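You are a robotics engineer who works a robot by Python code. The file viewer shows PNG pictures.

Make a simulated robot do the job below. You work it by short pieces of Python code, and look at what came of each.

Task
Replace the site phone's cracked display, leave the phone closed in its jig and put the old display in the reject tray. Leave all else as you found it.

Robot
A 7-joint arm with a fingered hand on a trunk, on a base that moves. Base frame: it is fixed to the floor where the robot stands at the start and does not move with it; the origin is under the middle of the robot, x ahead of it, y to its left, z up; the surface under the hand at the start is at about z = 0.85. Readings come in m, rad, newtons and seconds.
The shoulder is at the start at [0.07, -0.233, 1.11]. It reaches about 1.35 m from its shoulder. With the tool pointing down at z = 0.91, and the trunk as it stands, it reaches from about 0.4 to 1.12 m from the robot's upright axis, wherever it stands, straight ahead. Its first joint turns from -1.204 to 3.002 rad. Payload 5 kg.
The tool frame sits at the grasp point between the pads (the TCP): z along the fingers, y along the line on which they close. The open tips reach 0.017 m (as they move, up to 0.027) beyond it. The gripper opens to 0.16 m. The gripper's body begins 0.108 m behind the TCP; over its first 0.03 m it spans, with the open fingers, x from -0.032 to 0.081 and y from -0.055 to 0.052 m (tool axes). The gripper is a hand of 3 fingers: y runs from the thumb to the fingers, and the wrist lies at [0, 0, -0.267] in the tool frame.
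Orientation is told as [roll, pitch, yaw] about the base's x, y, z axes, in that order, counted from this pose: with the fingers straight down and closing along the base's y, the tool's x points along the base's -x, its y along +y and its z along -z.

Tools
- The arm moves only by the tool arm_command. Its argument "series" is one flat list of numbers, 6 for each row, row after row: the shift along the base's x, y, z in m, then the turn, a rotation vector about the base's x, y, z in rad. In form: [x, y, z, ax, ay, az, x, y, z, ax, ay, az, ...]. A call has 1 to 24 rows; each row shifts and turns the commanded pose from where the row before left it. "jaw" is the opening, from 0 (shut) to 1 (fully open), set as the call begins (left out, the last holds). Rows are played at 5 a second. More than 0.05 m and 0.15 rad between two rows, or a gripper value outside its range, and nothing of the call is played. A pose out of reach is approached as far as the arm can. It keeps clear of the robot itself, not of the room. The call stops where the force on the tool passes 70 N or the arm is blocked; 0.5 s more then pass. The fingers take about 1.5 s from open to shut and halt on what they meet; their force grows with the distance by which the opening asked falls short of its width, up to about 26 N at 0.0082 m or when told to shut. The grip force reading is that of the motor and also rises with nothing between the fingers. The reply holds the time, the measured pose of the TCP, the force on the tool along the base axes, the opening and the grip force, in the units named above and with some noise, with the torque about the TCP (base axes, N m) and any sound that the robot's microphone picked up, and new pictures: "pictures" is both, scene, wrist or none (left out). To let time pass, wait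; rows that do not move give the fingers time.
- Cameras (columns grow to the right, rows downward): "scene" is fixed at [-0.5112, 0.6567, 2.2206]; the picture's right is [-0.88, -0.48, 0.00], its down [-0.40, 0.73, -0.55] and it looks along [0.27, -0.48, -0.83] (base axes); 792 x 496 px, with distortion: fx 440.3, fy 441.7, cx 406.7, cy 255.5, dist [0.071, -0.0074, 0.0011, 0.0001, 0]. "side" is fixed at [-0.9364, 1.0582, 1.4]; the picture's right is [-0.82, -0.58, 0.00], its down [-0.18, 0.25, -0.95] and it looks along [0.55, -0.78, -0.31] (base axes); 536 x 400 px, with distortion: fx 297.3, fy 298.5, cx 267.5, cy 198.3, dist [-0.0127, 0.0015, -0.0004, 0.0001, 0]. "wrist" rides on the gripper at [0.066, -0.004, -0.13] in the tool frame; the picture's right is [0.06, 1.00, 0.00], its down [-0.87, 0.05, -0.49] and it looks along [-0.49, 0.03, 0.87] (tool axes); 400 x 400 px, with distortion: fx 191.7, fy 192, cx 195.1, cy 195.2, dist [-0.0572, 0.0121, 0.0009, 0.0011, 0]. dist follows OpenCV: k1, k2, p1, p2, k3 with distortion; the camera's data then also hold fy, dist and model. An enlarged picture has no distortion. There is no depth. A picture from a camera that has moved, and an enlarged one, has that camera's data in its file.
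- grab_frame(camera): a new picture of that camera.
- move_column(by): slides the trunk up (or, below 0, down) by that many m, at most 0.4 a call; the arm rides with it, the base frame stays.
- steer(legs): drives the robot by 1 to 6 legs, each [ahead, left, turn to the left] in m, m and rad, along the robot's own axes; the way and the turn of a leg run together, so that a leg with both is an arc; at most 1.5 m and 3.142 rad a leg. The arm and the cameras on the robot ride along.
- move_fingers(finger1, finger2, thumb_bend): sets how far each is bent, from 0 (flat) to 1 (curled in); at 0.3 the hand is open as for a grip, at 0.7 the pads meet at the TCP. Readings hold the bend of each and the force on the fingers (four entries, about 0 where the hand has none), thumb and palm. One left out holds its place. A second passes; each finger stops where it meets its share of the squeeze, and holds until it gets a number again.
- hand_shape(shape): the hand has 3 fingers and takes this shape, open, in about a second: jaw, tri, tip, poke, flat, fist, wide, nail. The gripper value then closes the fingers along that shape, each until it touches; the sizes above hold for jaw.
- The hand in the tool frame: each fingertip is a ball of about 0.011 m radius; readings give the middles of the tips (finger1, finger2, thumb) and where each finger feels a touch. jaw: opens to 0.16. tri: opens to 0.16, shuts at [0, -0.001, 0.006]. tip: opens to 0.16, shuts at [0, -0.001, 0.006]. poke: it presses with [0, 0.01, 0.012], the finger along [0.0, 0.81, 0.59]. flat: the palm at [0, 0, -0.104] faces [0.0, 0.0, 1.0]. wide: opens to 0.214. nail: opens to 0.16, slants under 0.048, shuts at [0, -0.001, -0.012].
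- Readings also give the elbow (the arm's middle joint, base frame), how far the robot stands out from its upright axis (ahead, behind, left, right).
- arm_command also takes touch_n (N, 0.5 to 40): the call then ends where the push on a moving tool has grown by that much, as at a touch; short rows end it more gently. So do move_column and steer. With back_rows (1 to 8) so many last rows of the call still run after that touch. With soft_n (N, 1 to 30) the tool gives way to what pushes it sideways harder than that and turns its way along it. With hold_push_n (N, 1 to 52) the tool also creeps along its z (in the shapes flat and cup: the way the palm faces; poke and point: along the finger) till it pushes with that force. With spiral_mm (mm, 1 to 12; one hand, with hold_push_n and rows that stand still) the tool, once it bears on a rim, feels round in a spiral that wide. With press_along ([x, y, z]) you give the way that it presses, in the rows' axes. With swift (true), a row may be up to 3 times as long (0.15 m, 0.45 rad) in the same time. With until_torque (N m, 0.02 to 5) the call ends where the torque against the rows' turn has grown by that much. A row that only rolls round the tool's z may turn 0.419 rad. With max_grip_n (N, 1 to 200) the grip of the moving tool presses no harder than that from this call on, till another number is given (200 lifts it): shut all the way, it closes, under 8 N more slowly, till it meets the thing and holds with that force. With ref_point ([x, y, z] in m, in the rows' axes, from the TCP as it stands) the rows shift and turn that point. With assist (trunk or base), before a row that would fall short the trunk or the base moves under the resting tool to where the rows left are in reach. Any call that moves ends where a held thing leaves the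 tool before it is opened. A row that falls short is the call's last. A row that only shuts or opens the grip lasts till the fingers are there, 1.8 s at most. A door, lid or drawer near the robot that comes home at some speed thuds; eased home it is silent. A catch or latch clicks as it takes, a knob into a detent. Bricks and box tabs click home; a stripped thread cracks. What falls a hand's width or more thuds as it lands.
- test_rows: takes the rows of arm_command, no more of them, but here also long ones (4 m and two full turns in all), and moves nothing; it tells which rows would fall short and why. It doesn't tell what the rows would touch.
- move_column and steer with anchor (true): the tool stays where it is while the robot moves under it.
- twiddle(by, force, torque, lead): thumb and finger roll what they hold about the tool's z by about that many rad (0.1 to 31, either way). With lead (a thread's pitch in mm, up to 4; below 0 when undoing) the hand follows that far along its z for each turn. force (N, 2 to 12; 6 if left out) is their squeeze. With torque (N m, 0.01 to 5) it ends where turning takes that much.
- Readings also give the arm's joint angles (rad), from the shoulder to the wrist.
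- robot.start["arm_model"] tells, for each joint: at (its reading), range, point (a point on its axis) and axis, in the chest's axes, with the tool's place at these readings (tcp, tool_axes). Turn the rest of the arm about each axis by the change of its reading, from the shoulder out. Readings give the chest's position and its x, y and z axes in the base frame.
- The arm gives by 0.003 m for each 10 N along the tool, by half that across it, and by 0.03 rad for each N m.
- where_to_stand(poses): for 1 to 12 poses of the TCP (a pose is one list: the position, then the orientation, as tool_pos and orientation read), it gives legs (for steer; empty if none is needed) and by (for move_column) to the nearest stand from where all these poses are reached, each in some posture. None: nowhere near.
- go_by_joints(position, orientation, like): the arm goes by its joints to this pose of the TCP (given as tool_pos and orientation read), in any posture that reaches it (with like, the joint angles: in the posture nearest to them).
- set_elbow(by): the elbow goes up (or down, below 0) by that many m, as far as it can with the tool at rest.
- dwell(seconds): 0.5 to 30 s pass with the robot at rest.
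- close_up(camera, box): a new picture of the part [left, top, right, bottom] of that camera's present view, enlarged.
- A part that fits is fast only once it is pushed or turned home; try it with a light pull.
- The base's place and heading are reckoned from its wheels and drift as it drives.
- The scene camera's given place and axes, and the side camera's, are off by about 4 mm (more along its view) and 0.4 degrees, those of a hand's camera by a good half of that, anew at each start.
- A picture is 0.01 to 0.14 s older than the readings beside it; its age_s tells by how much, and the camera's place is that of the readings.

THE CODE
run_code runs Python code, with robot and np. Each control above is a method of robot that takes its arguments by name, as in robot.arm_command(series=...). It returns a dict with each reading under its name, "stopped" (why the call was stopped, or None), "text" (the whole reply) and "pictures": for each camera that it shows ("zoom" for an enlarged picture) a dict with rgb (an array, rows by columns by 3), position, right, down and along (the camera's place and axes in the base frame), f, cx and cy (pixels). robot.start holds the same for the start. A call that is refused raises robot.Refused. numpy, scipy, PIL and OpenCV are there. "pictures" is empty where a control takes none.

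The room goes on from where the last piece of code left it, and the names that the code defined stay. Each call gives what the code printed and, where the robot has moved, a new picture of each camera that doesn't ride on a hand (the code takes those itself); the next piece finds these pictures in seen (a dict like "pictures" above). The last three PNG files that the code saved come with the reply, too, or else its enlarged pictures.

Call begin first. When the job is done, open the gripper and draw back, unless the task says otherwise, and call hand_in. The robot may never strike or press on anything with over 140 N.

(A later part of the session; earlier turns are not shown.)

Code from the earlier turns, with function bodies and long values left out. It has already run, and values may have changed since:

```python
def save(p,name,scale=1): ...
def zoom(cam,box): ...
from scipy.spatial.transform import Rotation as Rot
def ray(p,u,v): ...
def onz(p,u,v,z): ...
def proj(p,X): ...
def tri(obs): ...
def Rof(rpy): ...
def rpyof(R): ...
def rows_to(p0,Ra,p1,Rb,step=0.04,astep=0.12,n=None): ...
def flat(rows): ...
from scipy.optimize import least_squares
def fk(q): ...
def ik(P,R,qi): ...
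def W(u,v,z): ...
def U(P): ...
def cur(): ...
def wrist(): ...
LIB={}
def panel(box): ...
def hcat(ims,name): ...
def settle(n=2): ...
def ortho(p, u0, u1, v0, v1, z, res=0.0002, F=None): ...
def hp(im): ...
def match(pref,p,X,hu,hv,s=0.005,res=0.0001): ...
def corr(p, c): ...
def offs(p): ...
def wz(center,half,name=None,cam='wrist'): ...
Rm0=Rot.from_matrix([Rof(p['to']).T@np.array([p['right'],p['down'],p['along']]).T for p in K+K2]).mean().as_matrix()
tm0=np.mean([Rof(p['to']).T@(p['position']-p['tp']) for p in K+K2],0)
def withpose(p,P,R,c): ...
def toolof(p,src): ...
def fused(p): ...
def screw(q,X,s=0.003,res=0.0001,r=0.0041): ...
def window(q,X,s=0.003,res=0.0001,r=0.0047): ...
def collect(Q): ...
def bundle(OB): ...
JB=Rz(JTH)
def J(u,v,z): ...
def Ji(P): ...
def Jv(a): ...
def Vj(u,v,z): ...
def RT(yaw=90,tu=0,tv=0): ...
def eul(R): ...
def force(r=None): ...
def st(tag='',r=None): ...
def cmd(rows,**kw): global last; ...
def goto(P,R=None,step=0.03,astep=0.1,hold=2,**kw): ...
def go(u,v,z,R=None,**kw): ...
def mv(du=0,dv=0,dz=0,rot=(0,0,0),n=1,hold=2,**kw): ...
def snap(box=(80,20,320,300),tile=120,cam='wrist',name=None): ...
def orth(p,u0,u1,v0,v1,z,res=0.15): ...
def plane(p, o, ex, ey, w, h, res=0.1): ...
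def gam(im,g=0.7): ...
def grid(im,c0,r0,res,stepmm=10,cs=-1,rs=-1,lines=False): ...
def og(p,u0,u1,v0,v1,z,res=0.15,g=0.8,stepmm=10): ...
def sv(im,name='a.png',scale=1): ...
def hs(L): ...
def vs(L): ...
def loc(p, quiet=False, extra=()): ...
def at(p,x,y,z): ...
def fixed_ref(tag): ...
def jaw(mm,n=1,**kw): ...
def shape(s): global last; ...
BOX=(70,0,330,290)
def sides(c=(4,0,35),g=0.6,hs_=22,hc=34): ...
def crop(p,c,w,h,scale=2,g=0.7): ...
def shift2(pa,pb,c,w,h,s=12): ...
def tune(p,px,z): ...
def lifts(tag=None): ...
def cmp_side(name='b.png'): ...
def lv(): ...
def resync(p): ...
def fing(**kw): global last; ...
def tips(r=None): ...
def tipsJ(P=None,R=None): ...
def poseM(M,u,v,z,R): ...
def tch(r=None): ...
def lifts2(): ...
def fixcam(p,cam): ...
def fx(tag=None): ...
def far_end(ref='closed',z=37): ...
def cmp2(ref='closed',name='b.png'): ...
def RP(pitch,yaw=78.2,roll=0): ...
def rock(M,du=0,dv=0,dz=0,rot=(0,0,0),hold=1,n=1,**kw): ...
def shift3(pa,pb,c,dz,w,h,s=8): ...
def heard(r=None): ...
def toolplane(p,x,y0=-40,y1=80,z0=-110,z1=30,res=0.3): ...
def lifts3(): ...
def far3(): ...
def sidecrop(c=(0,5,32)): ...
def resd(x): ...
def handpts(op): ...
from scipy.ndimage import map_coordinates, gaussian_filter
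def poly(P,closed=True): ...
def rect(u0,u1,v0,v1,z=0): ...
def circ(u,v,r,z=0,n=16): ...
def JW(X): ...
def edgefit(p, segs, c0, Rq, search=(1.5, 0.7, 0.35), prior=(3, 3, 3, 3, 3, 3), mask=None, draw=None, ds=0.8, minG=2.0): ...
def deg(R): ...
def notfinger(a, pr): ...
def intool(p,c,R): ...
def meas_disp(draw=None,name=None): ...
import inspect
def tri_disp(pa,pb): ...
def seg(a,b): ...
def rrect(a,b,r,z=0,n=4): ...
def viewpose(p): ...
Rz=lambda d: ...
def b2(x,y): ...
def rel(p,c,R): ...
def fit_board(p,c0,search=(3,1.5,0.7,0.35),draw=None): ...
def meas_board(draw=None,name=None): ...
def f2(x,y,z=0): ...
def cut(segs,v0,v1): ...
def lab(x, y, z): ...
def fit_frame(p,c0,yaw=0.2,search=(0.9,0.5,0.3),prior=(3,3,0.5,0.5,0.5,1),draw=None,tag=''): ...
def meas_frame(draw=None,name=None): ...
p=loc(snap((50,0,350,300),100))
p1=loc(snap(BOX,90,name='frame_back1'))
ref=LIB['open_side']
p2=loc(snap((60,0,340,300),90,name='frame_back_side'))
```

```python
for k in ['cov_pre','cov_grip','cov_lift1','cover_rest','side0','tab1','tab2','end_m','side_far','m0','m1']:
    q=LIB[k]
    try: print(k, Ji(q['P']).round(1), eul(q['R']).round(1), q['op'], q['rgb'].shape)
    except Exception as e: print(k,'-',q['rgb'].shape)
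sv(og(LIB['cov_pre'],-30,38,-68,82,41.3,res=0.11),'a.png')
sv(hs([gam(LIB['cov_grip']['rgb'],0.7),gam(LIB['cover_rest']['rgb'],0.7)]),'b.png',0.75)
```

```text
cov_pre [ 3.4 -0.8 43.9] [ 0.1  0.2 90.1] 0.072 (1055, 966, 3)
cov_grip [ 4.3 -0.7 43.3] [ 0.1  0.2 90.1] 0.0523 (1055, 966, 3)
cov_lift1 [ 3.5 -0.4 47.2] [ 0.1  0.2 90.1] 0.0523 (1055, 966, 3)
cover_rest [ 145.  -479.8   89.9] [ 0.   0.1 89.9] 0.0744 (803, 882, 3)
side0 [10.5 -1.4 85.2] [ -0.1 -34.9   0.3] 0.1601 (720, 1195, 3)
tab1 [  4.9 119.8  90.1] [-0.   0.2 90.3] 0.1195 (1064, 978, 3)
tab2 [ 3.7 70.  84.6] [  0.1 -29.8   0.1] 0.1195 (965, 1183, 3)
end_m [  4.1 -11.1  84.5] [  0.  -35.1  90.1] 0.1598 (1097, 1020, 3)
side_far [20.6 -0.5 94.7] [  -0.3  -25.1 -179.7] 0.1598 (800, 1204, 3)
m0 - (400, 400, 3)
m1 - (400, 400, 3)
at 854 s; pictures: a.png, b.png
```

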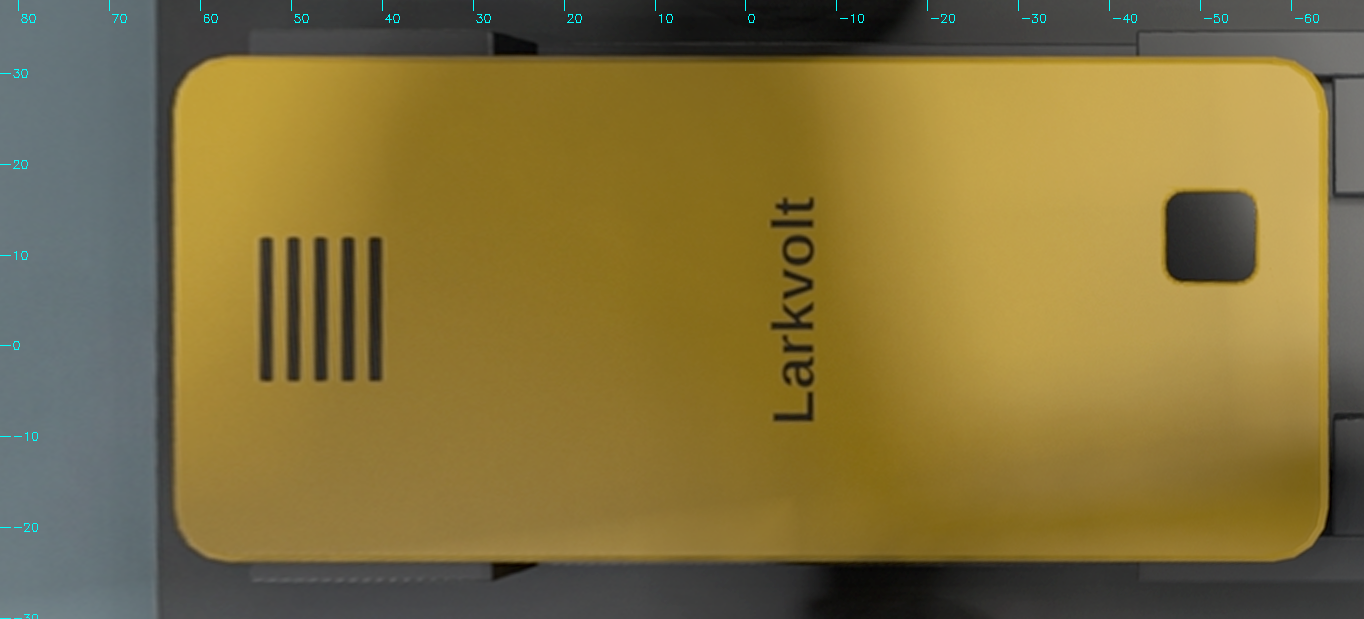

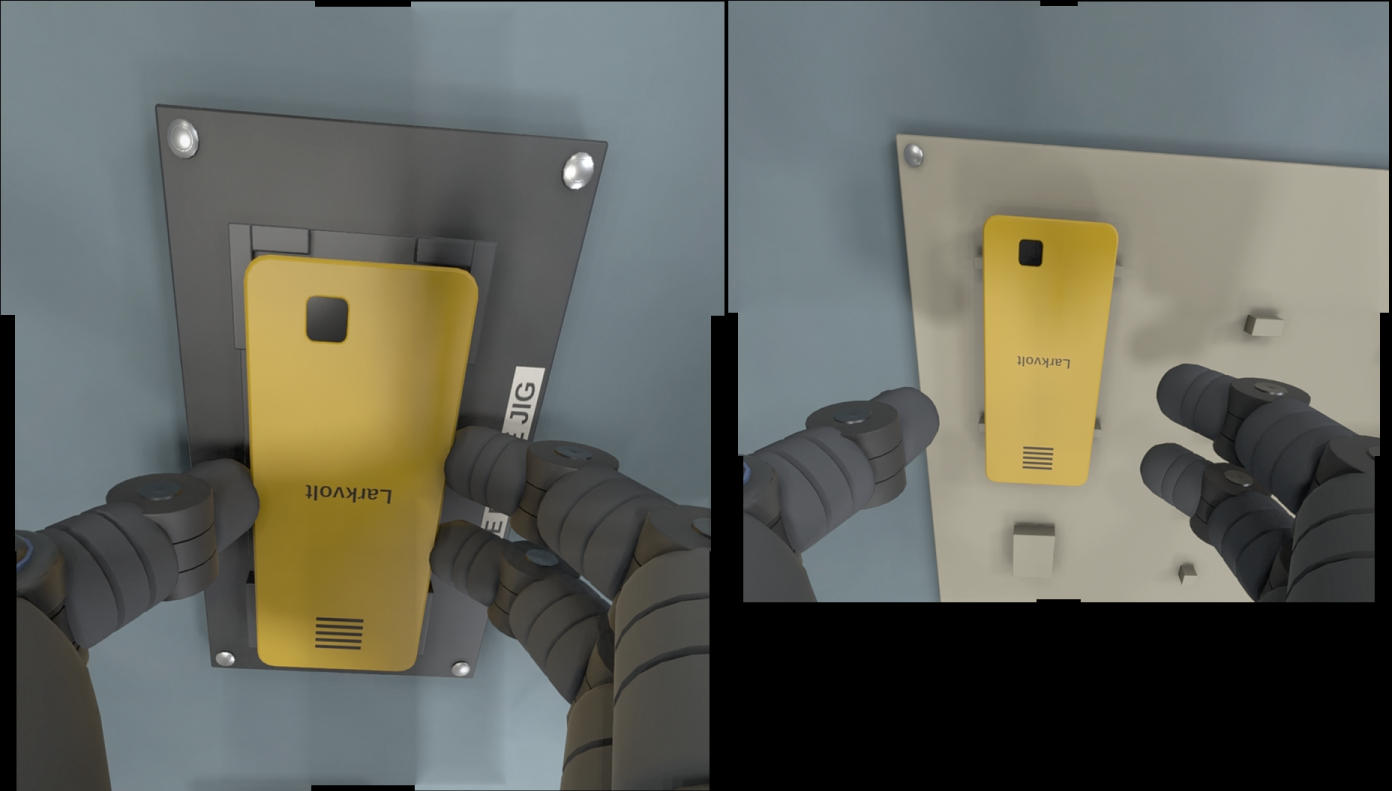

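```python
def c2(x,y): return Rz(0.05)@np.array([38-y*0.11-4.04,82-x*0.11+0.25,0])
CSEG=seg((27.85,-56,0),(27.85,56,0))+seg((-27.85,-56,0),(-27.85,56,0))+seg((-21,-63.85,0),(21,-63.85,0))+seg((-21,63.35,0),(21,63.35,0))
CSEG+=seg(c2(1178,191),c2(1244,191))+seg(c2(1178,282),c2(1244,282))+seg(c2(1165,204),c2(1165,269))+seg(c2(1257,204),c2(1257,269))
for xc in (266.5,293.5,321,348,375.3): CSEG+=seg(c2(xc-5.7,241),c2(xc-5.7,378))+seg(c2(xc+5.7,241),c2(xc+5.7,378))
def fit_cover(p,c0,yaw=0.0,search=(2,1,0.45,0.3),prior=(3,3,1,0.7,0.7,1),draw=None,tag=''):
    outl=CSEG[:8]
    c,R,i=edgefit(p,outl,np.array(c0,float),Rz(yaw),search=search[:2],prior=prior)
    c,R,i=edgefit(p,CSEG,c,R,search=search[2:],prior=prior,draw=draw); print(tag,'cover',c.round(2),deg(R),i,'in tool',*intool(p,c,R),'tool',Ji(p['P']).round(2)); return c,R
fit_cover(LIB['cov_pre'],(4,-0.25,41.3),tag='pre'); fit_cover(LIB['cov_grip'],(4,-0.25,41.3),tag='grip'); fit_cover(LIB['cover_rest'],(146,-479.5,24),tag='rest')
go(4,-10,110,RT(90,0,1)); jaw(76,5,max_grip_n=9)
go(146,-479.5,110,RT(90,0,1),step=0.04)
go(146,-479.5,52,hold=3); st()
p=snap((70,0,330,290),90,name='cover_pick1')
c,R=fit_cover(p,(146,-479.5,24),search=(3,1.5,0.45,0.3),draw='a.png')
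```

```text
pre cover [ 4.05 -0.16 41.05] [ 0.15 -0.09 -0.02] n 598/598 inl 597 med 0.068 in tool [-0.63 -0.64  2.81] [ 0.18 -0.33  0.15] tool [ 3.42 -0.78 43.86]
grip cover [ 4.03 -0.19 41.04] [ 0.17 -0.12  0.  ] n 529/598 inl 512 med 0.073 in tool [-0.55  0.22  2.31] [ 0.2  -0.32  0.11] tool [ 4.25 -0.73 43.34]
rest cover [ 145.91 -479.94   23.52] [ 1.46  0.02 -0.27] n 589/598 inl 432 med 0.146 in tool [ 0.04 -1.   66.35] [ 0.02 -1.59  0.15] tool [ 144.96 -479.75   89.87]
 cmd [ 146.  -479.5   52. ] meas [ 146.3 -482.4   53. ] [ 1.   0.1 89.9] F [ 0.1 -0.  -0.3] M [ 0.01 -0.   -0.02] op 76.3 g 0.1 ff [0.1, 0.1, 0.1, 0.0, 0.0] | 
 cover [ 145.88 -478.91   23.09] [ 1.34 -2.02 -0.45] n 527/598 inl 433 med 0.079 in tool [-2.58 -0.27 29.58] [ 3.02 -1.43  0.32] tool [ 146.13 -481.45   52.67]
at 864 s; pictures: scene, side, a.png
```

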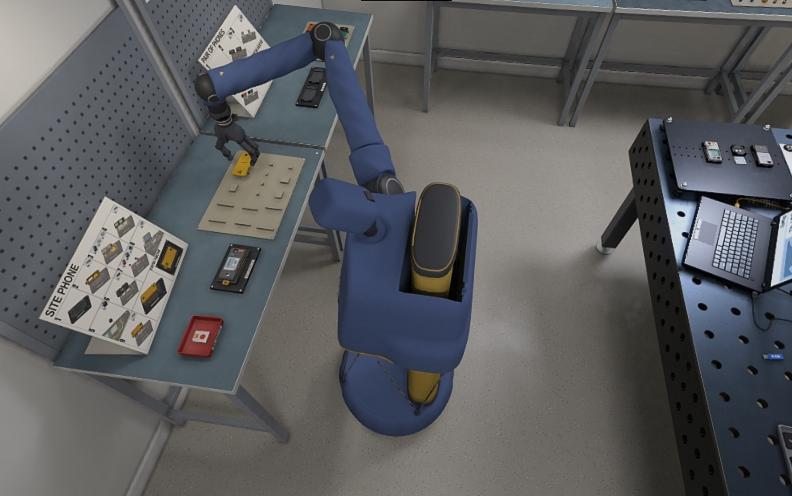

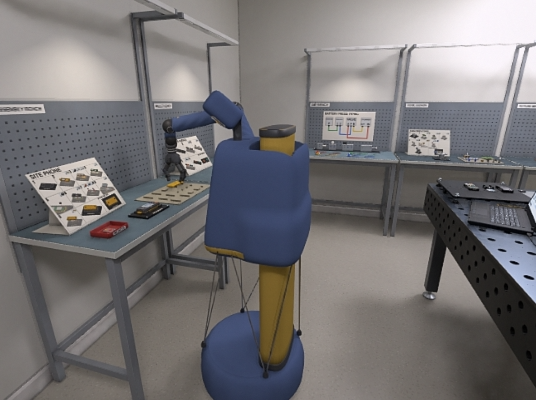

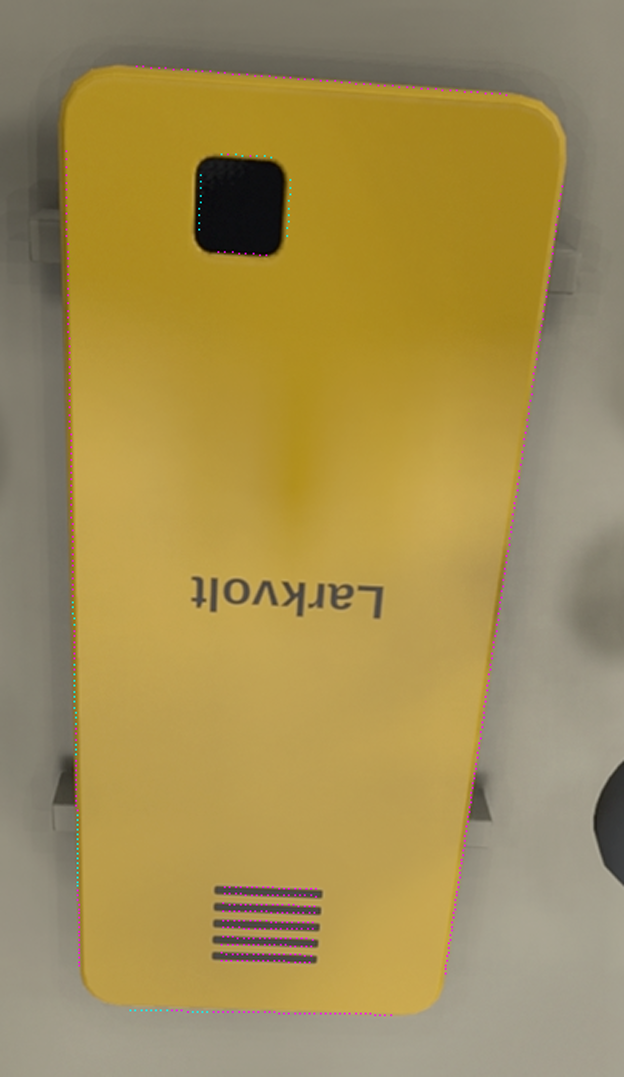

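```python
c,R=fit_cover(p,(146,-479.5,23.8),yaw=-0.3,search=(1.5,1,0.7,0.3),prior=(3,3,0.5,0.1,0.1,1))
d=c-Ji(p['P']); print(d)
mv(d[0],d[1],-14,n=3,hold=1)
mv(0,0,d[2]+2.3+14,n=5,hold=2,touch_n=2); st()
p=snap((70,0,330,290),90)
c,R=fit_cover(p,Ji(p['P'])+np.array([0,0,-2.3]),yaw=-0.3,search=(1.5,1,0.6,0.3),prior=(3,3,1,0.2,0.2,1),draw='a.png')
```

```text
cover [ 146.07 -478.89   22.98] [ 1.38 -0.   -0.4 ] n 539/598 inl 432 med 0.084 in tool [-2.6  -0.46 29.68] [ 1.   -1.47  0.32] tool [ 146.13 -481.45   52.67]
[ -0.057    2.5556 -29.6911]
 cmd [ 145.9 -476.9   24.6] meas [ 145.4 -479.5   24.9] [ 1.   0.1 89.9] F [-0.5 -0.6 -0.1] M [ 0.01 -0.    0.  ] op 76.3 g 0.1 ff [0.1, 0.0, 0.0, 0.1, 0.0] | 
 cover [ 146.05 -479.16   22.36] [ 1.24 -0.04 -0.42] n 543/598 inl 425 med 0.091 in tool [ 0.44 -0.71  2.79] [ 1.02 -1.31  0.32] tool [ 145.4  -478.71   25.16]
at 867 s; pictures: scene, side, a.png
```

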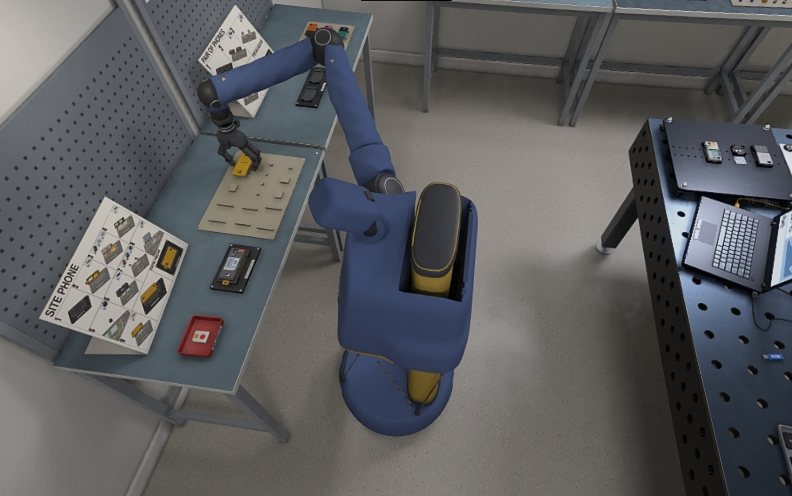

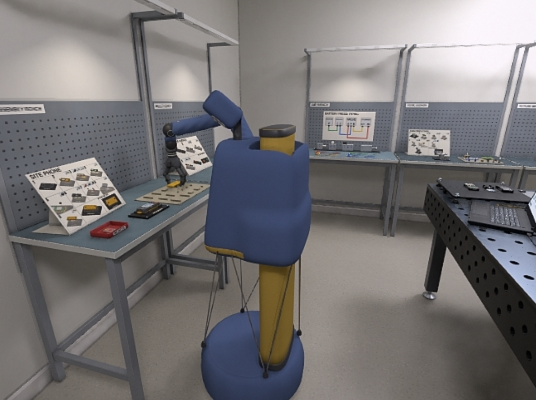

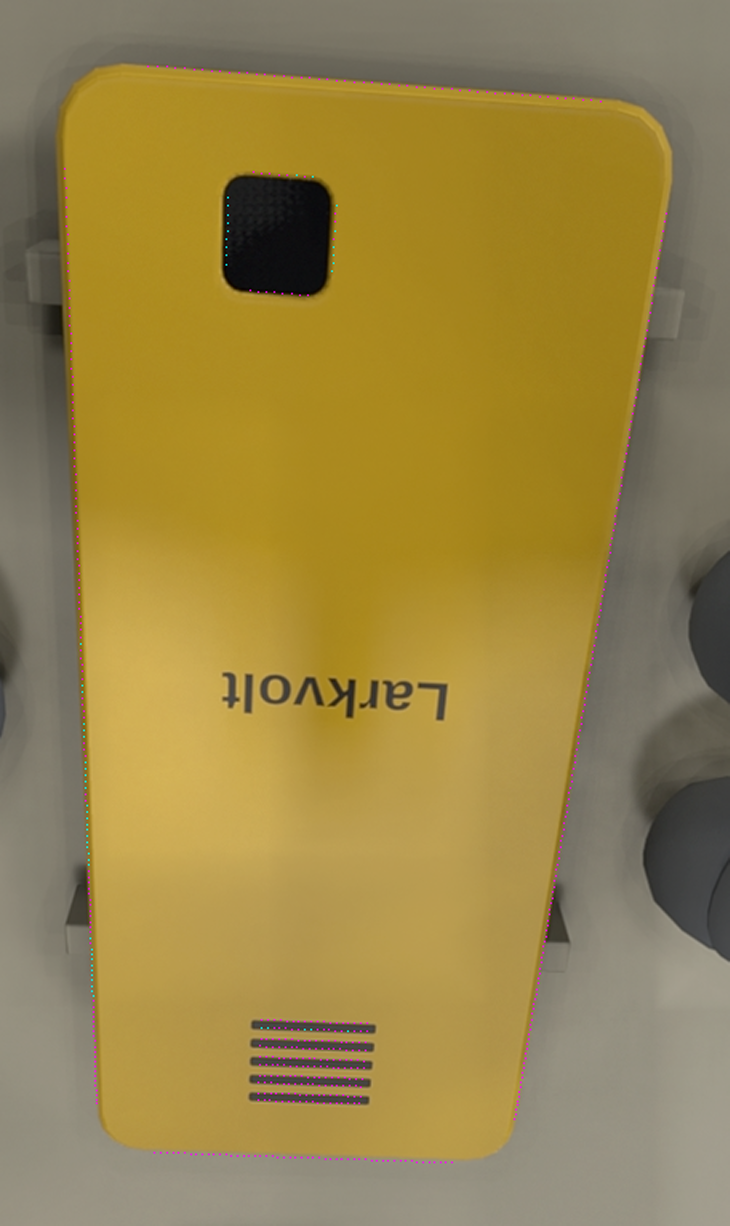

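```python
def yel(p,s):
    im=p['rgb'].astype(np.float32); y=(im[...,0]-im[...,2])
    return gaussian_filter(np.clip((y-22)/40,0,1),s)
q=LIB['cov_pre']; C0=np.array([4.04,-0.22,41.2])
uu,vv=np.meshgrid(np.arange(-30.5,30.6,0.35),np.arange(-66,65.5,0.35)); SP=np.c_[uu.ravel(),vv.ravel(),0*uu.ravel()]
def samp(img,p,X): a=proj(p,JW(X)); return map_coordinates(img,[a[:,1],a[:,0]],order=1,mode='nearest')
TY={s:samp(yel(q,s),q,SP+C0) for s in (6,2.5,1.0)}
near=(TY[6]>0.03)&(TY[6]<0.97)
def fit_cov(p,c0,yaw=0.0,prior=(5,5,2,1,1,2),tag='',hide=True,draw=None):
    x=np.zeros(6); c0=np.array(c0,float); m=near.copy()
    if hide: m&=~((abs(SP[:,0])>22)&(abs(SP[:,1])<32))
    S=SP[m]
    def pose(x): return c0+x[:3],Rot.from_rotvec(np.radians(x[3:])).as_matrix()@Rz(yaw)
    for s in (6,2.5,1.0):
        Y=yel(p,s); T=TY[s][m]
        def res(x):
            c,R=pose(x); return np.r_[(samp(Y,p,S@R.T+c)-T)/0.15,x/np.array(prior)*6]
        so=least_squares(res,x,loss='soft_l1',diff_step=None,x_scale=1.0); x=so.x
    c,R=pose(x); print(tag,'cover',c.round(2),deg(R),'rms %.3f'%(np.std(so.fun[:-6])*0.15),'in tool',*intool(p,c,R),'tool',Ji(p['P']).round(2),eul(p['R']).round(2))
    if draw:
        a=samp(Y,p,SP@R.T+c).reshape(uu.shape); b=TY[1.0].reshape(uu.shape); sv((np.dstack([a,b,b]).transpose(1,0,2)[::-1,::-1]*255).astype(np.uint8),draw,3)
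    return c,R
fit_cov(LIB['cov_pre'],(4,0,41.3),tag='pre'); fit_cov(LIB['cov_grip'],(4,0,41.3),tag='grip'); fit_cov(LIB['cov_lift1'],(4,0,44),tag='lift')
c,R=fit_cov(p,(146,-479.2,23),draw='a.png',tag='now')
```

```text
pre cover [ 4.04 -0.22 41.2 ] [-0. -0.  0.] rms 0.000 in tool [-0.56 -0.63  2.66] [ 0.09 -0.17  0.14] tool [ 3.42 -0.78 43.86] [ 0.09  0.17 90.14]
grip cover [ 4.02 -0.22 41.15] [-0.01 -0.1   0.  ] rms 0.019 in tool [-0.51  0.23  2.19] [ 0.19 -0.14  0.11] tool [ 4.25 -0.73 43.34] [ 0.08  0.16 90.11]
lift cover [ 3.33  0.12 44.95] [-0.38 -0.13 -0.09] rms 0.024 in tool [-0.49  0.2   2.29] [0.2  0.17 0.19] tool [ 3.53 -0.36 47.24] [ 0.07  0.21 90.1 ]
now cover [ 146.19 -479.27   23.4 ] [ 0.13  0.16 -0.17] rms 0.036 in tool [ 0.55 -0.82  1.75] [ 0.82 -0.2   0.09] tool [ 145.4  -478.71   25.16] [ 0.98  0.06 89.92]
at 867 s; pictures: a.png
```

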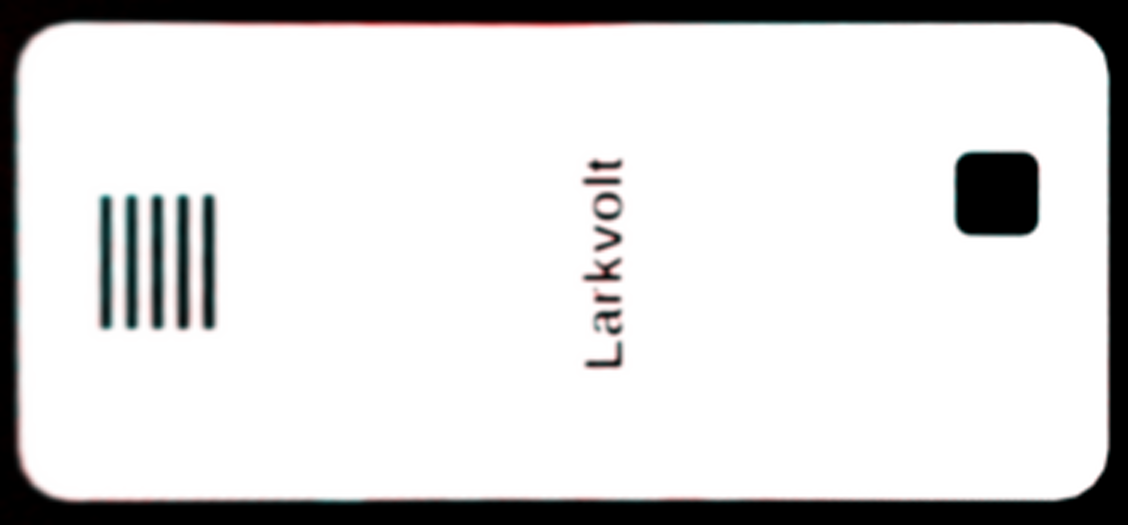

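```python
mv(0.7,-0.3,0.2,hold=1)
jaw(62,3,max_grip_n=9); jaw(0,8,max_grip_n=9); st('closed')
p=snap((70,0,330,290),90); c,R=fit_cov(p,Ji(p['P'])+np.array([0,0,-2]))
mv(0,0,10,n=5,hold=3); st('lift')
p=snap((70,0,330,290),90,name='cover_held2'); c,R=fit_cov(p,Ji(p['P'])+np.array([0,0,-2]),draw='a.png'); CIN=intool(p,c,R)[0]
sv(gam(p['rgb'],0.8),'b.png',0.6)
```

```text
closed cmd [ 146.6 -477.2   24.8] meas [ 147.  -478.6   26.6] [ 1.   0.1 89.9] F [-0.  -0.  -0.1] M [ 0.02 -0.02 -0.02] op 51.5 g 9.5 ff [4.2, 4.3, 0.1, 0.0, 8.7] | 
Traceback (most recent call last):
  File "code127", line 3, in <module>
    p=snap((70,0,330,290),90); c,R=fit_cov(p,Ji(p['P'])+np.array([0,0,-2]))
  File "code16", line 5, in withpose
    q=dict(p); q['position']=P+R@(tm0+c[:3]); R2=R@Rm0@Rot.from_rotvec(c[3:6]).as_matrix(); q['right'],q['down'],q['along']=R2.T; return q
                                                       ~~~~~~~~~~~~~~~^^^^^^^^
ValueError: Expected `rot_vec` to have shape (3,) or (N, 3), got (0,)
at 871 s; pictures: scene, side, 2644_zoom.png, 2645_zoom.png, 2646_zoom.png
```

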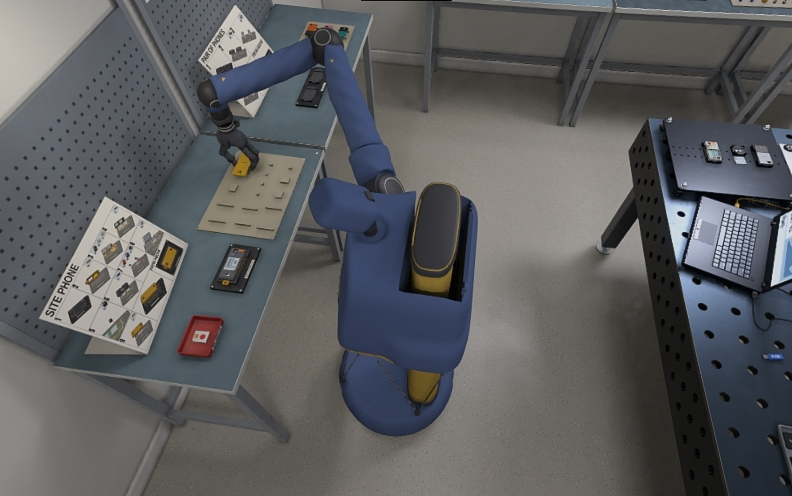

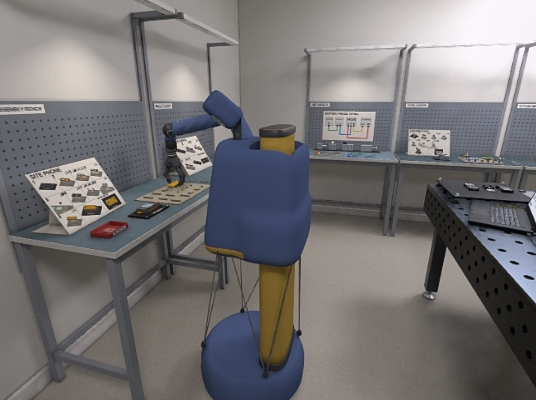

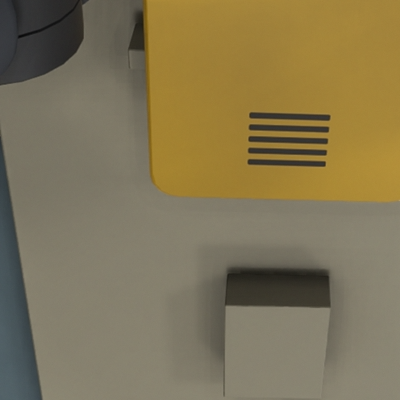

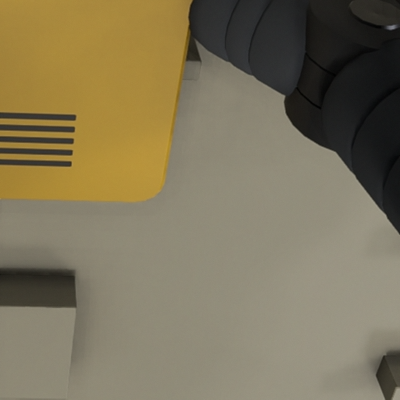

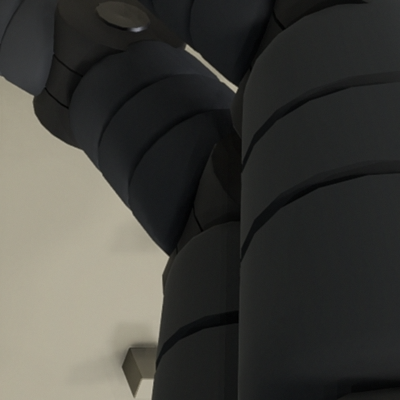

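```python
import dis
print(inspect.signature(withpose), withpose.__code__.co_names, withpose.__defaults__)
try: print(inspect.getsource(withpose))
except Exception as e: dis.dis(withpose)
import types
for n,f in list(globals().items()):
    if isinstance(f,types.FunctionType) and f.__globals__ is globals():
        def names(co):
            s=set(co.co_names)
            for k in co.co_consts:
                if isinstance(k,types.CodeType): s|=names(k)
            return s
        u=names(f.__code__)&{'C0','near','samp','SP','TY','seg','cut','lab','rel','c2','f2','b2','H1','H2','Rz','yel','uu','vv','q','zb'}
        if u: print(n,u)
sv(np.zeros((8,8,3),np.uint8),'a.png')
```

```text
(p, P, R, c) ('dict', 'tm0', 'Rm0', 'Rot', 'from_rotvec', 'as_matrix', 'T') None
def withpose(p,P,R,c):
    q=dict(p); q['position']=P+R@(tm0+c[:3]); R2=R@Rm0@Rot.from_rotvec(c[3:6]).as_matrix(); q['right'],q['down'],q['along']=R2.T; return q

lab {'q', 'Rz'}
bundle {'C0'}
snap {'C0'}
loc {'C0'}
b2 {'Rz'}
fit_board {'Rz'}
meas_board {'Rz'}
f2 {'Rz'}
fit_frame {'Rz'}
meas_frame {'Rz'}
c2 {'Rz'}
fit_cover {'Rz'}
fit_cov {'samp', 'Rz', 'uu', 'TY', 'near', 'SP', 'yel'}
at 871 s; pictures: a.png
```

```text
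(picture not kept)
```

```python
def rec(q):
    P,R=q['P'],q['R']; R2=np.array([q['right'],q['down'],q['along']]).T
    return np.r_[R.T@(q['position']-P)-tm0, Rot.from_matrix((R@Rm0).T@R2).as_rotvec()]
for k in ['cover_pick1','frame_back1','board_back1','newdisp1','disp1','open1','cov_pre']: print(k,(rec(LIB[k])*1000).round(4))
C0=rec(LIB['frame_back1'])
for f in (snap,loc):
    print(f.__name__,[ (i.opname,i.argrepr) for j,i in enumerate(dis.get_instructions(f)) if any(k.argrepr=='C0' for k in list(dis.get_instructions(f))[max(0,j-3):j+1])])
q2=loc(dict(LIB['frame_back1']))
print(Ji(LIB['frame_back1']['P']))
sv(np.zeros((8,8,3),np.uint8),'a.png')
```

```text
cover_pick1 [-1.9286  0.6801  1.8317 -4.7235  2.8346  2.5146]
frame_back1 [-1.9286  0.6801  1.8317 -4.7235  2.8346  2.5146]
board_back1 [-1.9286  0.6801  1.8317 -4.7235  2.8346  2.5146]
newdisp1 [-1.9286  0.6801  1.8317 -4.7235  2.8346  2.5146]
disp1 [-1.9286  0.6801  1.8317 -4.7235  2.8346  2.5146]
open1 [-1.9286  0.6801  1.8317 -4.7235  2.8346  2.5146]
cov_pre [-1.9286  0.6801  1.8317 -4.7235  2.8346  2.5146]
snap [('LOAD_GLOBAL', 'C0'), ('CALL', ''), ('STORE_FAST', 'p'), ('LOAD_FAST', 'P')]
loc [('LOAD_GLOBAL', 'C0'), ('CALL', ''), ('STORE_FAST', 'q'), ('LOAD_DEREF', 'p'), ('LOAD_GLOBAL', 'C0'), ('CALL', ''), ('STORE_FAST', 'q'), ('EXTENDED_ARG', '')]
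loc [3, 4, 5, 7] rms mm 0.03 tool [ 4.35 48.45 75.6 ] [-0.01 -0.02 90.13] cmd [ 3.34 49.96 73.97] [ 0.01  0.08 90.21]
[ 4.3444 48.4102 75.6288]
at 871 s; pictures: a.png
```

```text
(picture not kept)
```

```python
mv(0,0,10,n=5,hold=3); st('lift')
p=snap((70,0,330,290),90,name='cover_held2'); cc,Rc=fit_cov(p,Ji(p['P'])+np.array([0,0,-2]),draw='a.png'); CIN=intool(p,cc,Rc)[0]
sv(gam(p['rgb'],0.8),'b.png',0.6)
```

```text
lift cmd [ 146.6 -477.2   34.8] meas [ 145.7 -480.1   36.1] [ 1.   0.1 89.9] F [ 0.  -0.2  0.2] M [ 0.01 -0.    0.03] op 51.5 g 9.4 ff [4.3, 4.4, 0.0, 0.1, 8.7] | 
 cover [ 145.56 -479.46   34.1 ] [ 0.14 -0.16 -0.17] rms 0.036 in tool [0.41 0.18 1.62] [ 1.14 -0.19  0.08] tool [ 145.77 -479.05   35.71] [ 0.99  0.05 89.92]
at 873 s; pictures: scene, side, a.png, b.png
```

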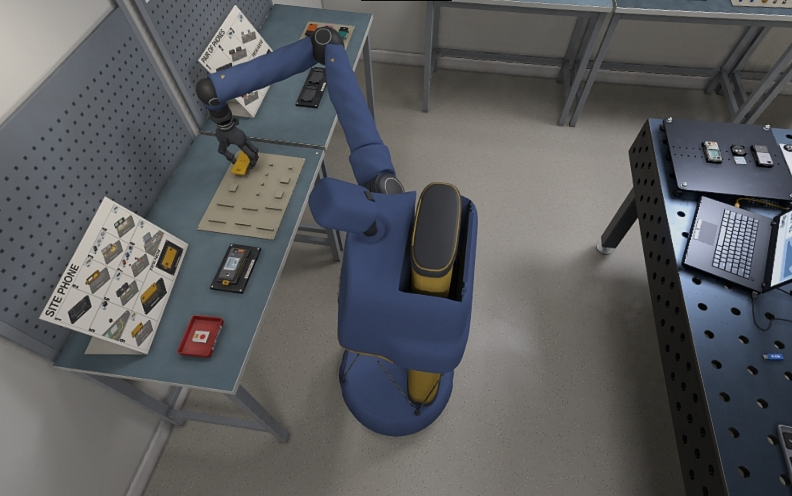

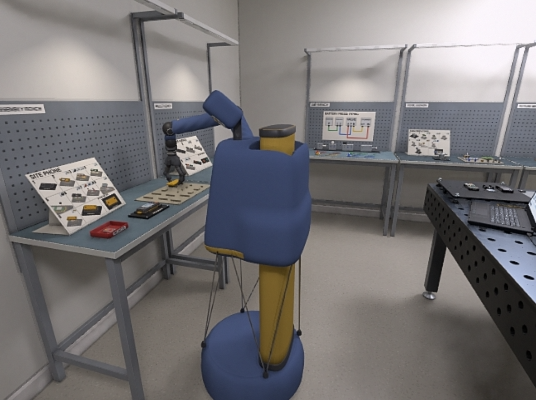

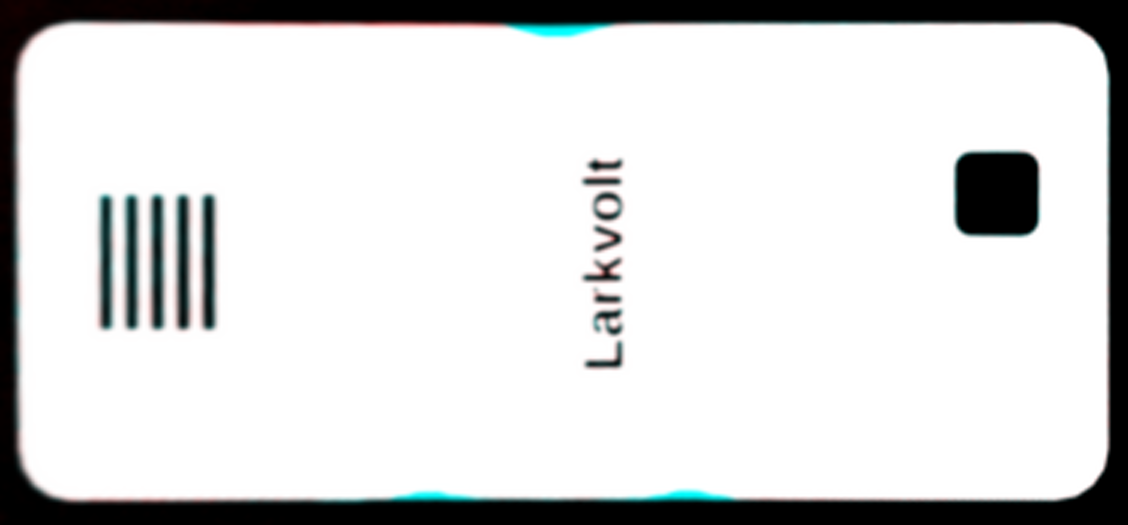

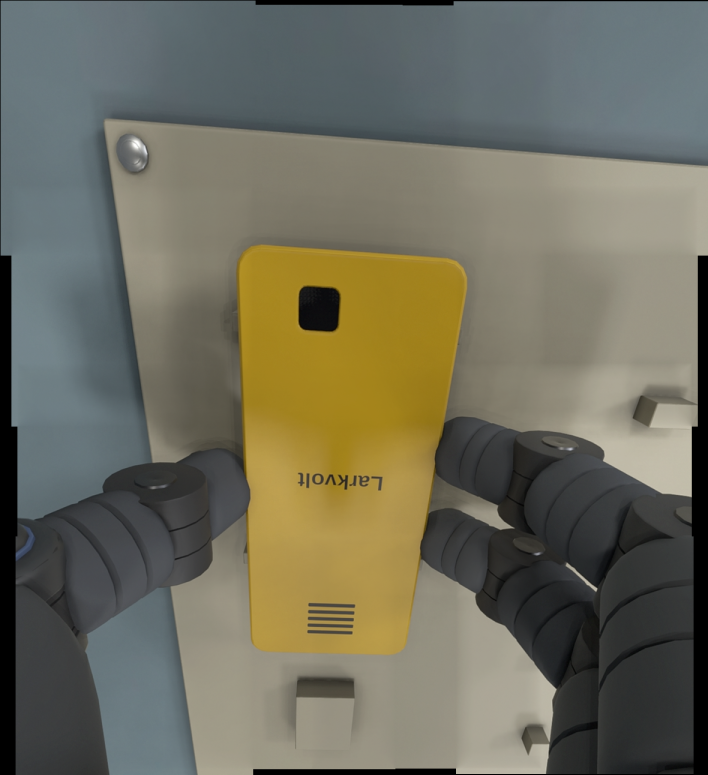

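```python
go(146.6,-477.2,85,step=0.015,hold=1)
go(4.9,1.2,85,RT(90.3,0,1),step=0.025,hold=1)
go(4.9,1.2,52,step=0.01,hold=3); st()
CVc=np.array([4.65,0.35]); CVyaw=0.3
def meas_cov(draw=None,name=None):
    p=loc(snap((70,0,330,290),90,name=name),quiet=True); Rt=JB.T@p['R']; c0=Ji(p['P'])+Rt@CIN
    cc,Rc=fit_cov(p,c0,yaw=eul(p['R'])[2]-90.08,prior=(2,2,0.5,0.5,0.5,1),draw=draw)
    e=np.array([CVc[0]-cc[0],CVc[1]-cc[1],CVyaw-deg(Rc)[2]]); print('err',e.round(2)); return e,p
err,p=meas_cov(draw='a.png')
sv(sidecrop(),'b.png')
```

```text
cmd [ 4.9  1.2 52. ] meas [ 4.  -1.  53.6] [ 1.   0.1 89.9] F [-0.1  0.2  0. ] M [-0.   -0.01 -0.01] op 51.2 g 9.7 ff [4.3, 4.2, 0.0, 0.0, 8.6] | 
 cover [ 4.62 -1.2  52.14] [-0.05 -0.34 -0.19] rms 0.042 in tool [0.32 0.05 1.63] [ 1.33 -0.08  0.06] tool [ 4.7  -0.88 53.76] [ 0.99  0.13 89.87]
err [0.03 1.55 0.49]
at 880 s; pictures: scene, side, a.png, b.png
```

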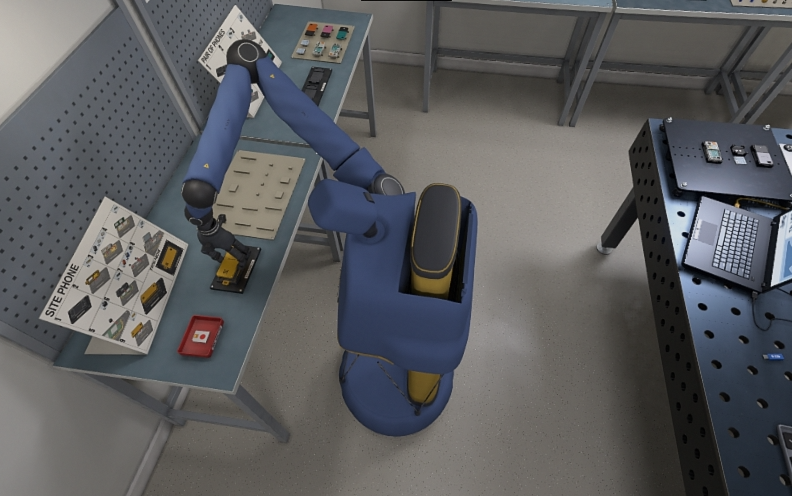

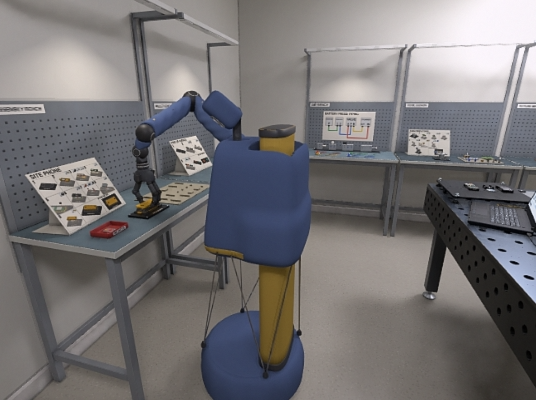

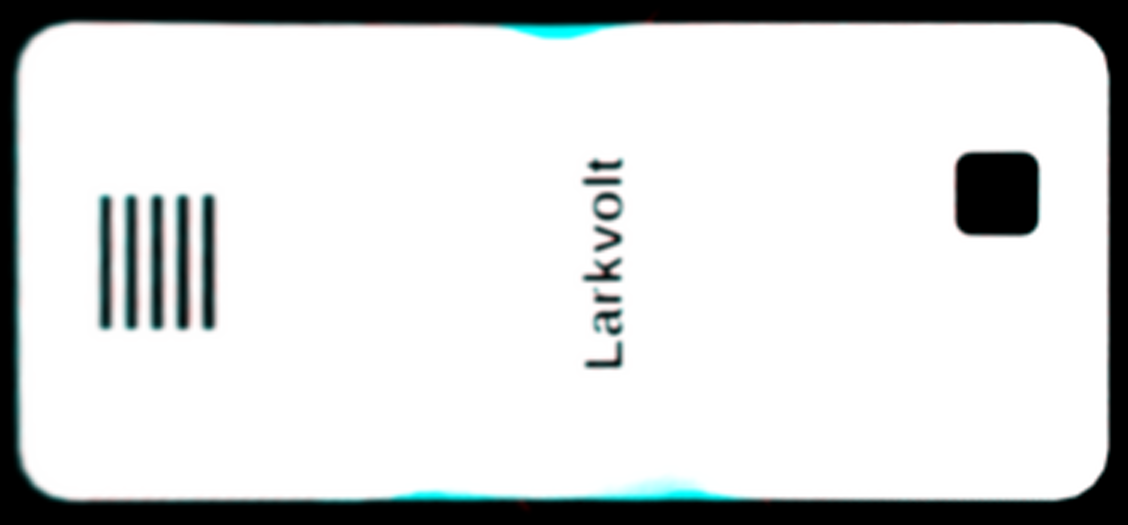

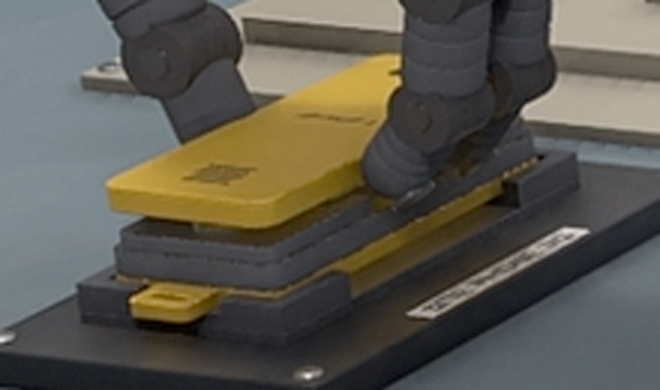

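```python
mv(err[0],err[1]*0.9,2,rot=(0,0,err[2]*0.9),hold=1)
mv(0,0,-7.3,n=2,hold=2); st()
err,p=meas_cov()
if np.abs(err[:2]).max()>0.25 or abs(err[2])>0.15:
    mv(err[0]*0.8,err[1]*0.8,4,rot=(0,0,err[2]*0.8),hold=1); mv(0,0,-4,hold=2); st(); err,p=meas_cov()
sv(sidecrop(),'b.png')
```

```text
cmd [ 4.9  2.6 46.7] meas [ 6.2  1.  48.1] [ 1.1  0.1 90.3] F [ 0.4  0.3 -0.2] M [0.02 0.02 0.01] op 51.2 g 9.2 ff [4.2, 4.3, 0.0, 0.0, 8.5] | 
 cover [ 4.71  0.2  45.66] [-0.03 -0.27  0.3 ] rms 0.044 in tool [0.33 0.04 1.61] [ 1.36 -0.07  0.08] tool [ 4.78  0.54 47.26] [ 1.09  0.1  90.38]
err [-0.06  0.15  0.  ]
at 882 s; pictures: scene, side, b.png
```

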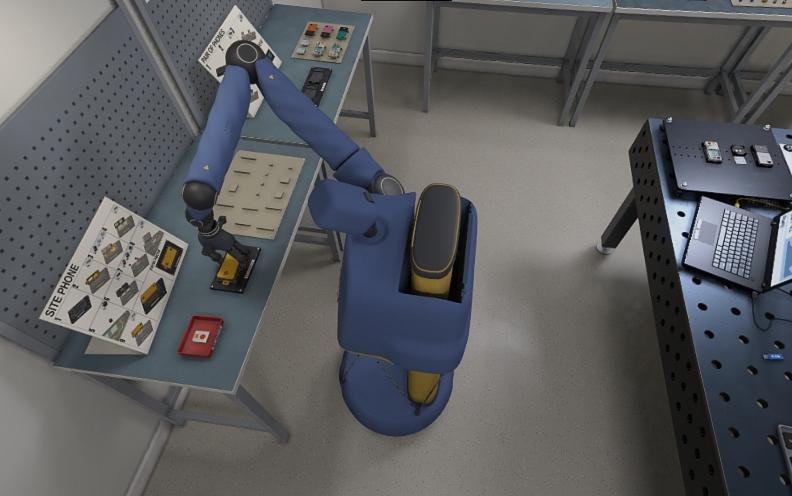

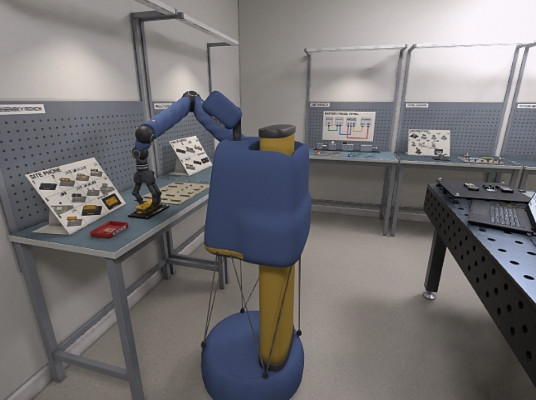

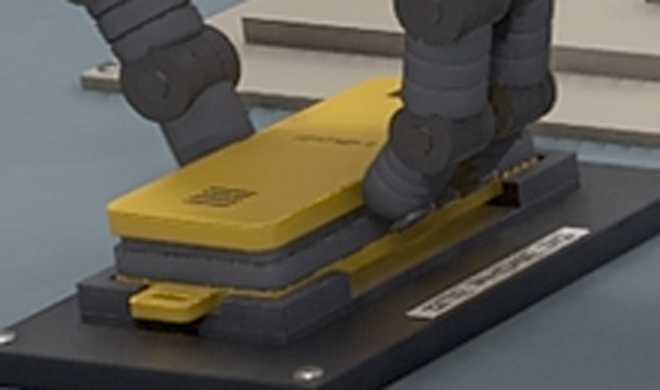

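```python
mv(-0.05,0.1,-5.8,n=10,hold=2,touch_n=1.5); st()
err,p=meas_cov()
sv(sidecrop(),'b.png')
```

```text
cmd [ 5.3  0.5 43.1] meas [ 5.3  0.5 43.1] [ 1.1  0.1 90.3] F [0.3 0.2 1.3] M [-0.01  0.01  0.01] op 51.0 g 8.3 ff [4.2, 4.1, 0.0, 0.0, 8.4] | stopped in row 9: the force on the tool changed by as much as was asked; the commanded pose now lies on the row's line, as far along as the tool got
 cover [ 4.14  0.68 41.06] [-0.02 -0.13  0.28] rms 0.037 in tool [ 0.38 -0.06  1.55] [ 1.23 -0.11  0.08] tool [ 4.1   1.07 42.61] [ 1.09  0.13 90.36]
err [ 0.51 -0.33  0.02]
at 885 s; pictures: scene, side, b.png
```

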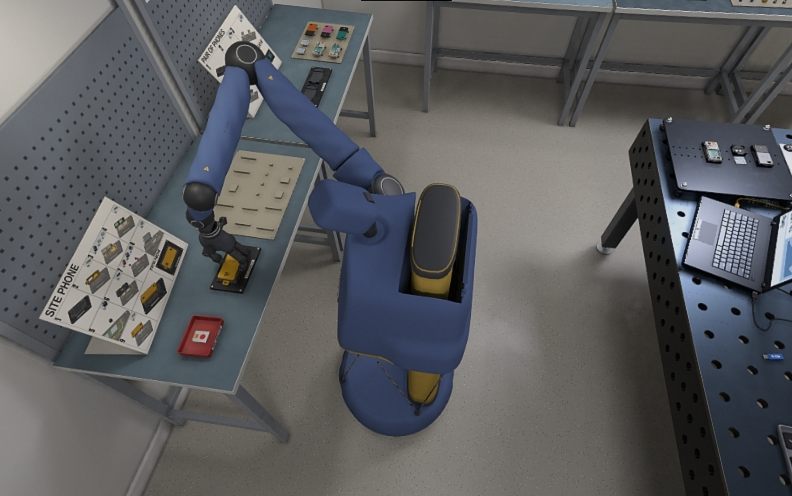

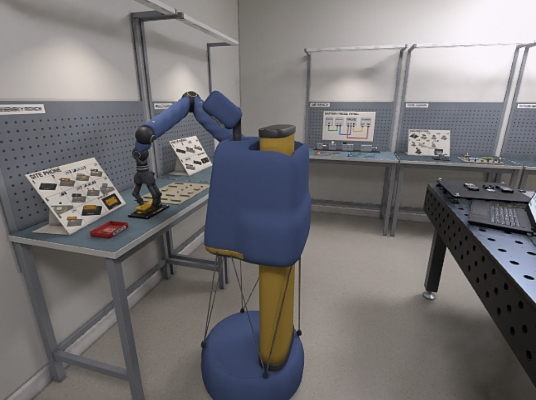

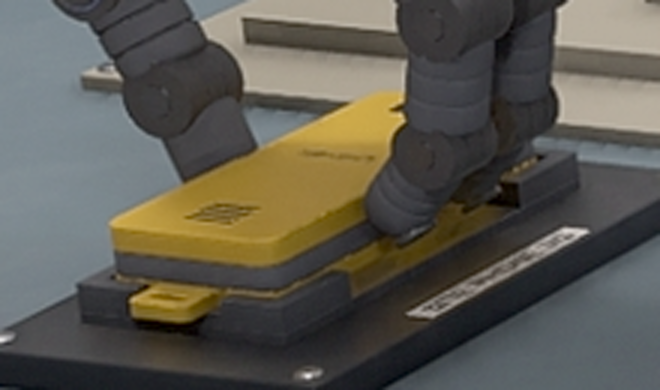

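```python
mv(0.2,-0.1,0.4,hold=2); st()
jaw(60,3); jaw(74,3); st('open')
mv(0,0,40,n=4,hold=1)
go(4.3,0.5,80,RT(0,0,0)); jaw(44,4)
go(4.3,0.5,64,hold=3); st()
p=loc(snap((50,0,350,300),100,name='cover_press0')); print(tipsJ(p['P'],p['R']))
mv(0,0,-3,hold=1)
snapped=False
for i in range(14):
    r=mv(0,0,-1,hold=2); st(str(i)); F=force()
    if heard(): snapped=True
    if (snapped and F[2]>12) or F[2]>22: break
sv(sidecrop(),'b.png')
```

```text
cmd [ 5.5  0.4 43.5] meas [ 4.4  0.1 43.7] [ 1.1  0.1 90.3] F [-0.3  0.3  0. ] M [-0.01 -0.01  0.  ] op 51.0 g 8.9 ff [4.0, 4.1, 0.0, 0.1, 8.3] | 
open cmd [ 5.5  0.4 43.5] meas [ 4.4  0.1 43.8] [ 1.1  0.1 90.3] F [ 0.1  0.1 -0.1] M [ 0.02  0.02 -0.01] op 73.1 g 0.0 ff [0.0, 0.0, 0.1, 0.0, 0.0] | 
 cmd [ 4.3  0.5 64. ] meas [ 3.3  0.9 64.3] [-0.1 -0.2  0.2] F [ 0.1 -0.2 -0.1] M [ 0.03 -0.02  0.01] op 45.2 g 0.1 ff [0.1, 0.1, 0.1, 0.1, 0.0] | 
loc [3, 4, 7, 8] rms mm 0.06 tool [ 3.21  1.3  64.33] [-0.04 -0.07  0.14] cmd [ 4.3  0.5 64. ] [-0.  0.  0.]
[[-11.0567  32.8632  58.1945]
 [ 18.1408  34.0341  58.0304]
 [  3.2022 -33.1015  59.3594]]
0 cmd [ 4.3  0.5 60. ] meas [ 3.2  0.6 59.3] [-0.1 -0.1  0.2] F [ 0.2  0.1 -0.2] M [ 0.    0.   -0.01] op 45.2 g 0.1 ff [0.0, 0.1, 0.0, 0.1, 0.1] | 
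1 cmd [ 4.3  0.5 59. ] meas [ 3.2  0.6 59.4] [-0.1 -0.2  0.2] F [-0.3  0.2 -0.1] M [0.02 0.03 0.02] op 45.2 g 0.0 ff [0.0, 0.0, 0.0, 0.1, 0.1] | 
2 cmd [ 4.3  0.5 58. ] meas [ 3.1  0.7 59.3] [-0.  -0.2  0.2] F [0.8 0.3 3.4] M [ 0.16 -0.   -0.01] op 45.1 g 0.1 ff [0.8, 3.3, 0.1, 0.0, 0.3] | heard: snap
3 cmd [ 4.3  0.5 57. ] meas [ 3.1  0.8 59.3] [0.2 0.  0.3] F [ 0.3 -0.6  8.1] M [ 0.12 -0.01  0.01] op 44.3 g 0.1 ff [3.0, 3.8, 0.0, 0.1, 1.7] | 
4 cmd [ 4.3  0.5 56. ] meas [ 3.1  0.7 59.5] [ 0.1 -0.2  0.2] F [ 0.1 -0.4  9.1] M [-0.06 -0.02  0.01] op 42.8 g 0.0 ff [0.7, 4.9, 0.0, 0.1, 6.9] | 
5 cmd [ 4.3  0.5 55. ] meas [ 3.7  3.2 59.2] [ 0.2 -0.1  0.2] F [-0.4 -0.4 12.8] M [0.15 0.03 0.  ] op 45.4 g 0.0 ff [6.7, 2.4, 0.0, 0.0, 3.5] |
at 901 s; pictures: scene, side, b.png
```

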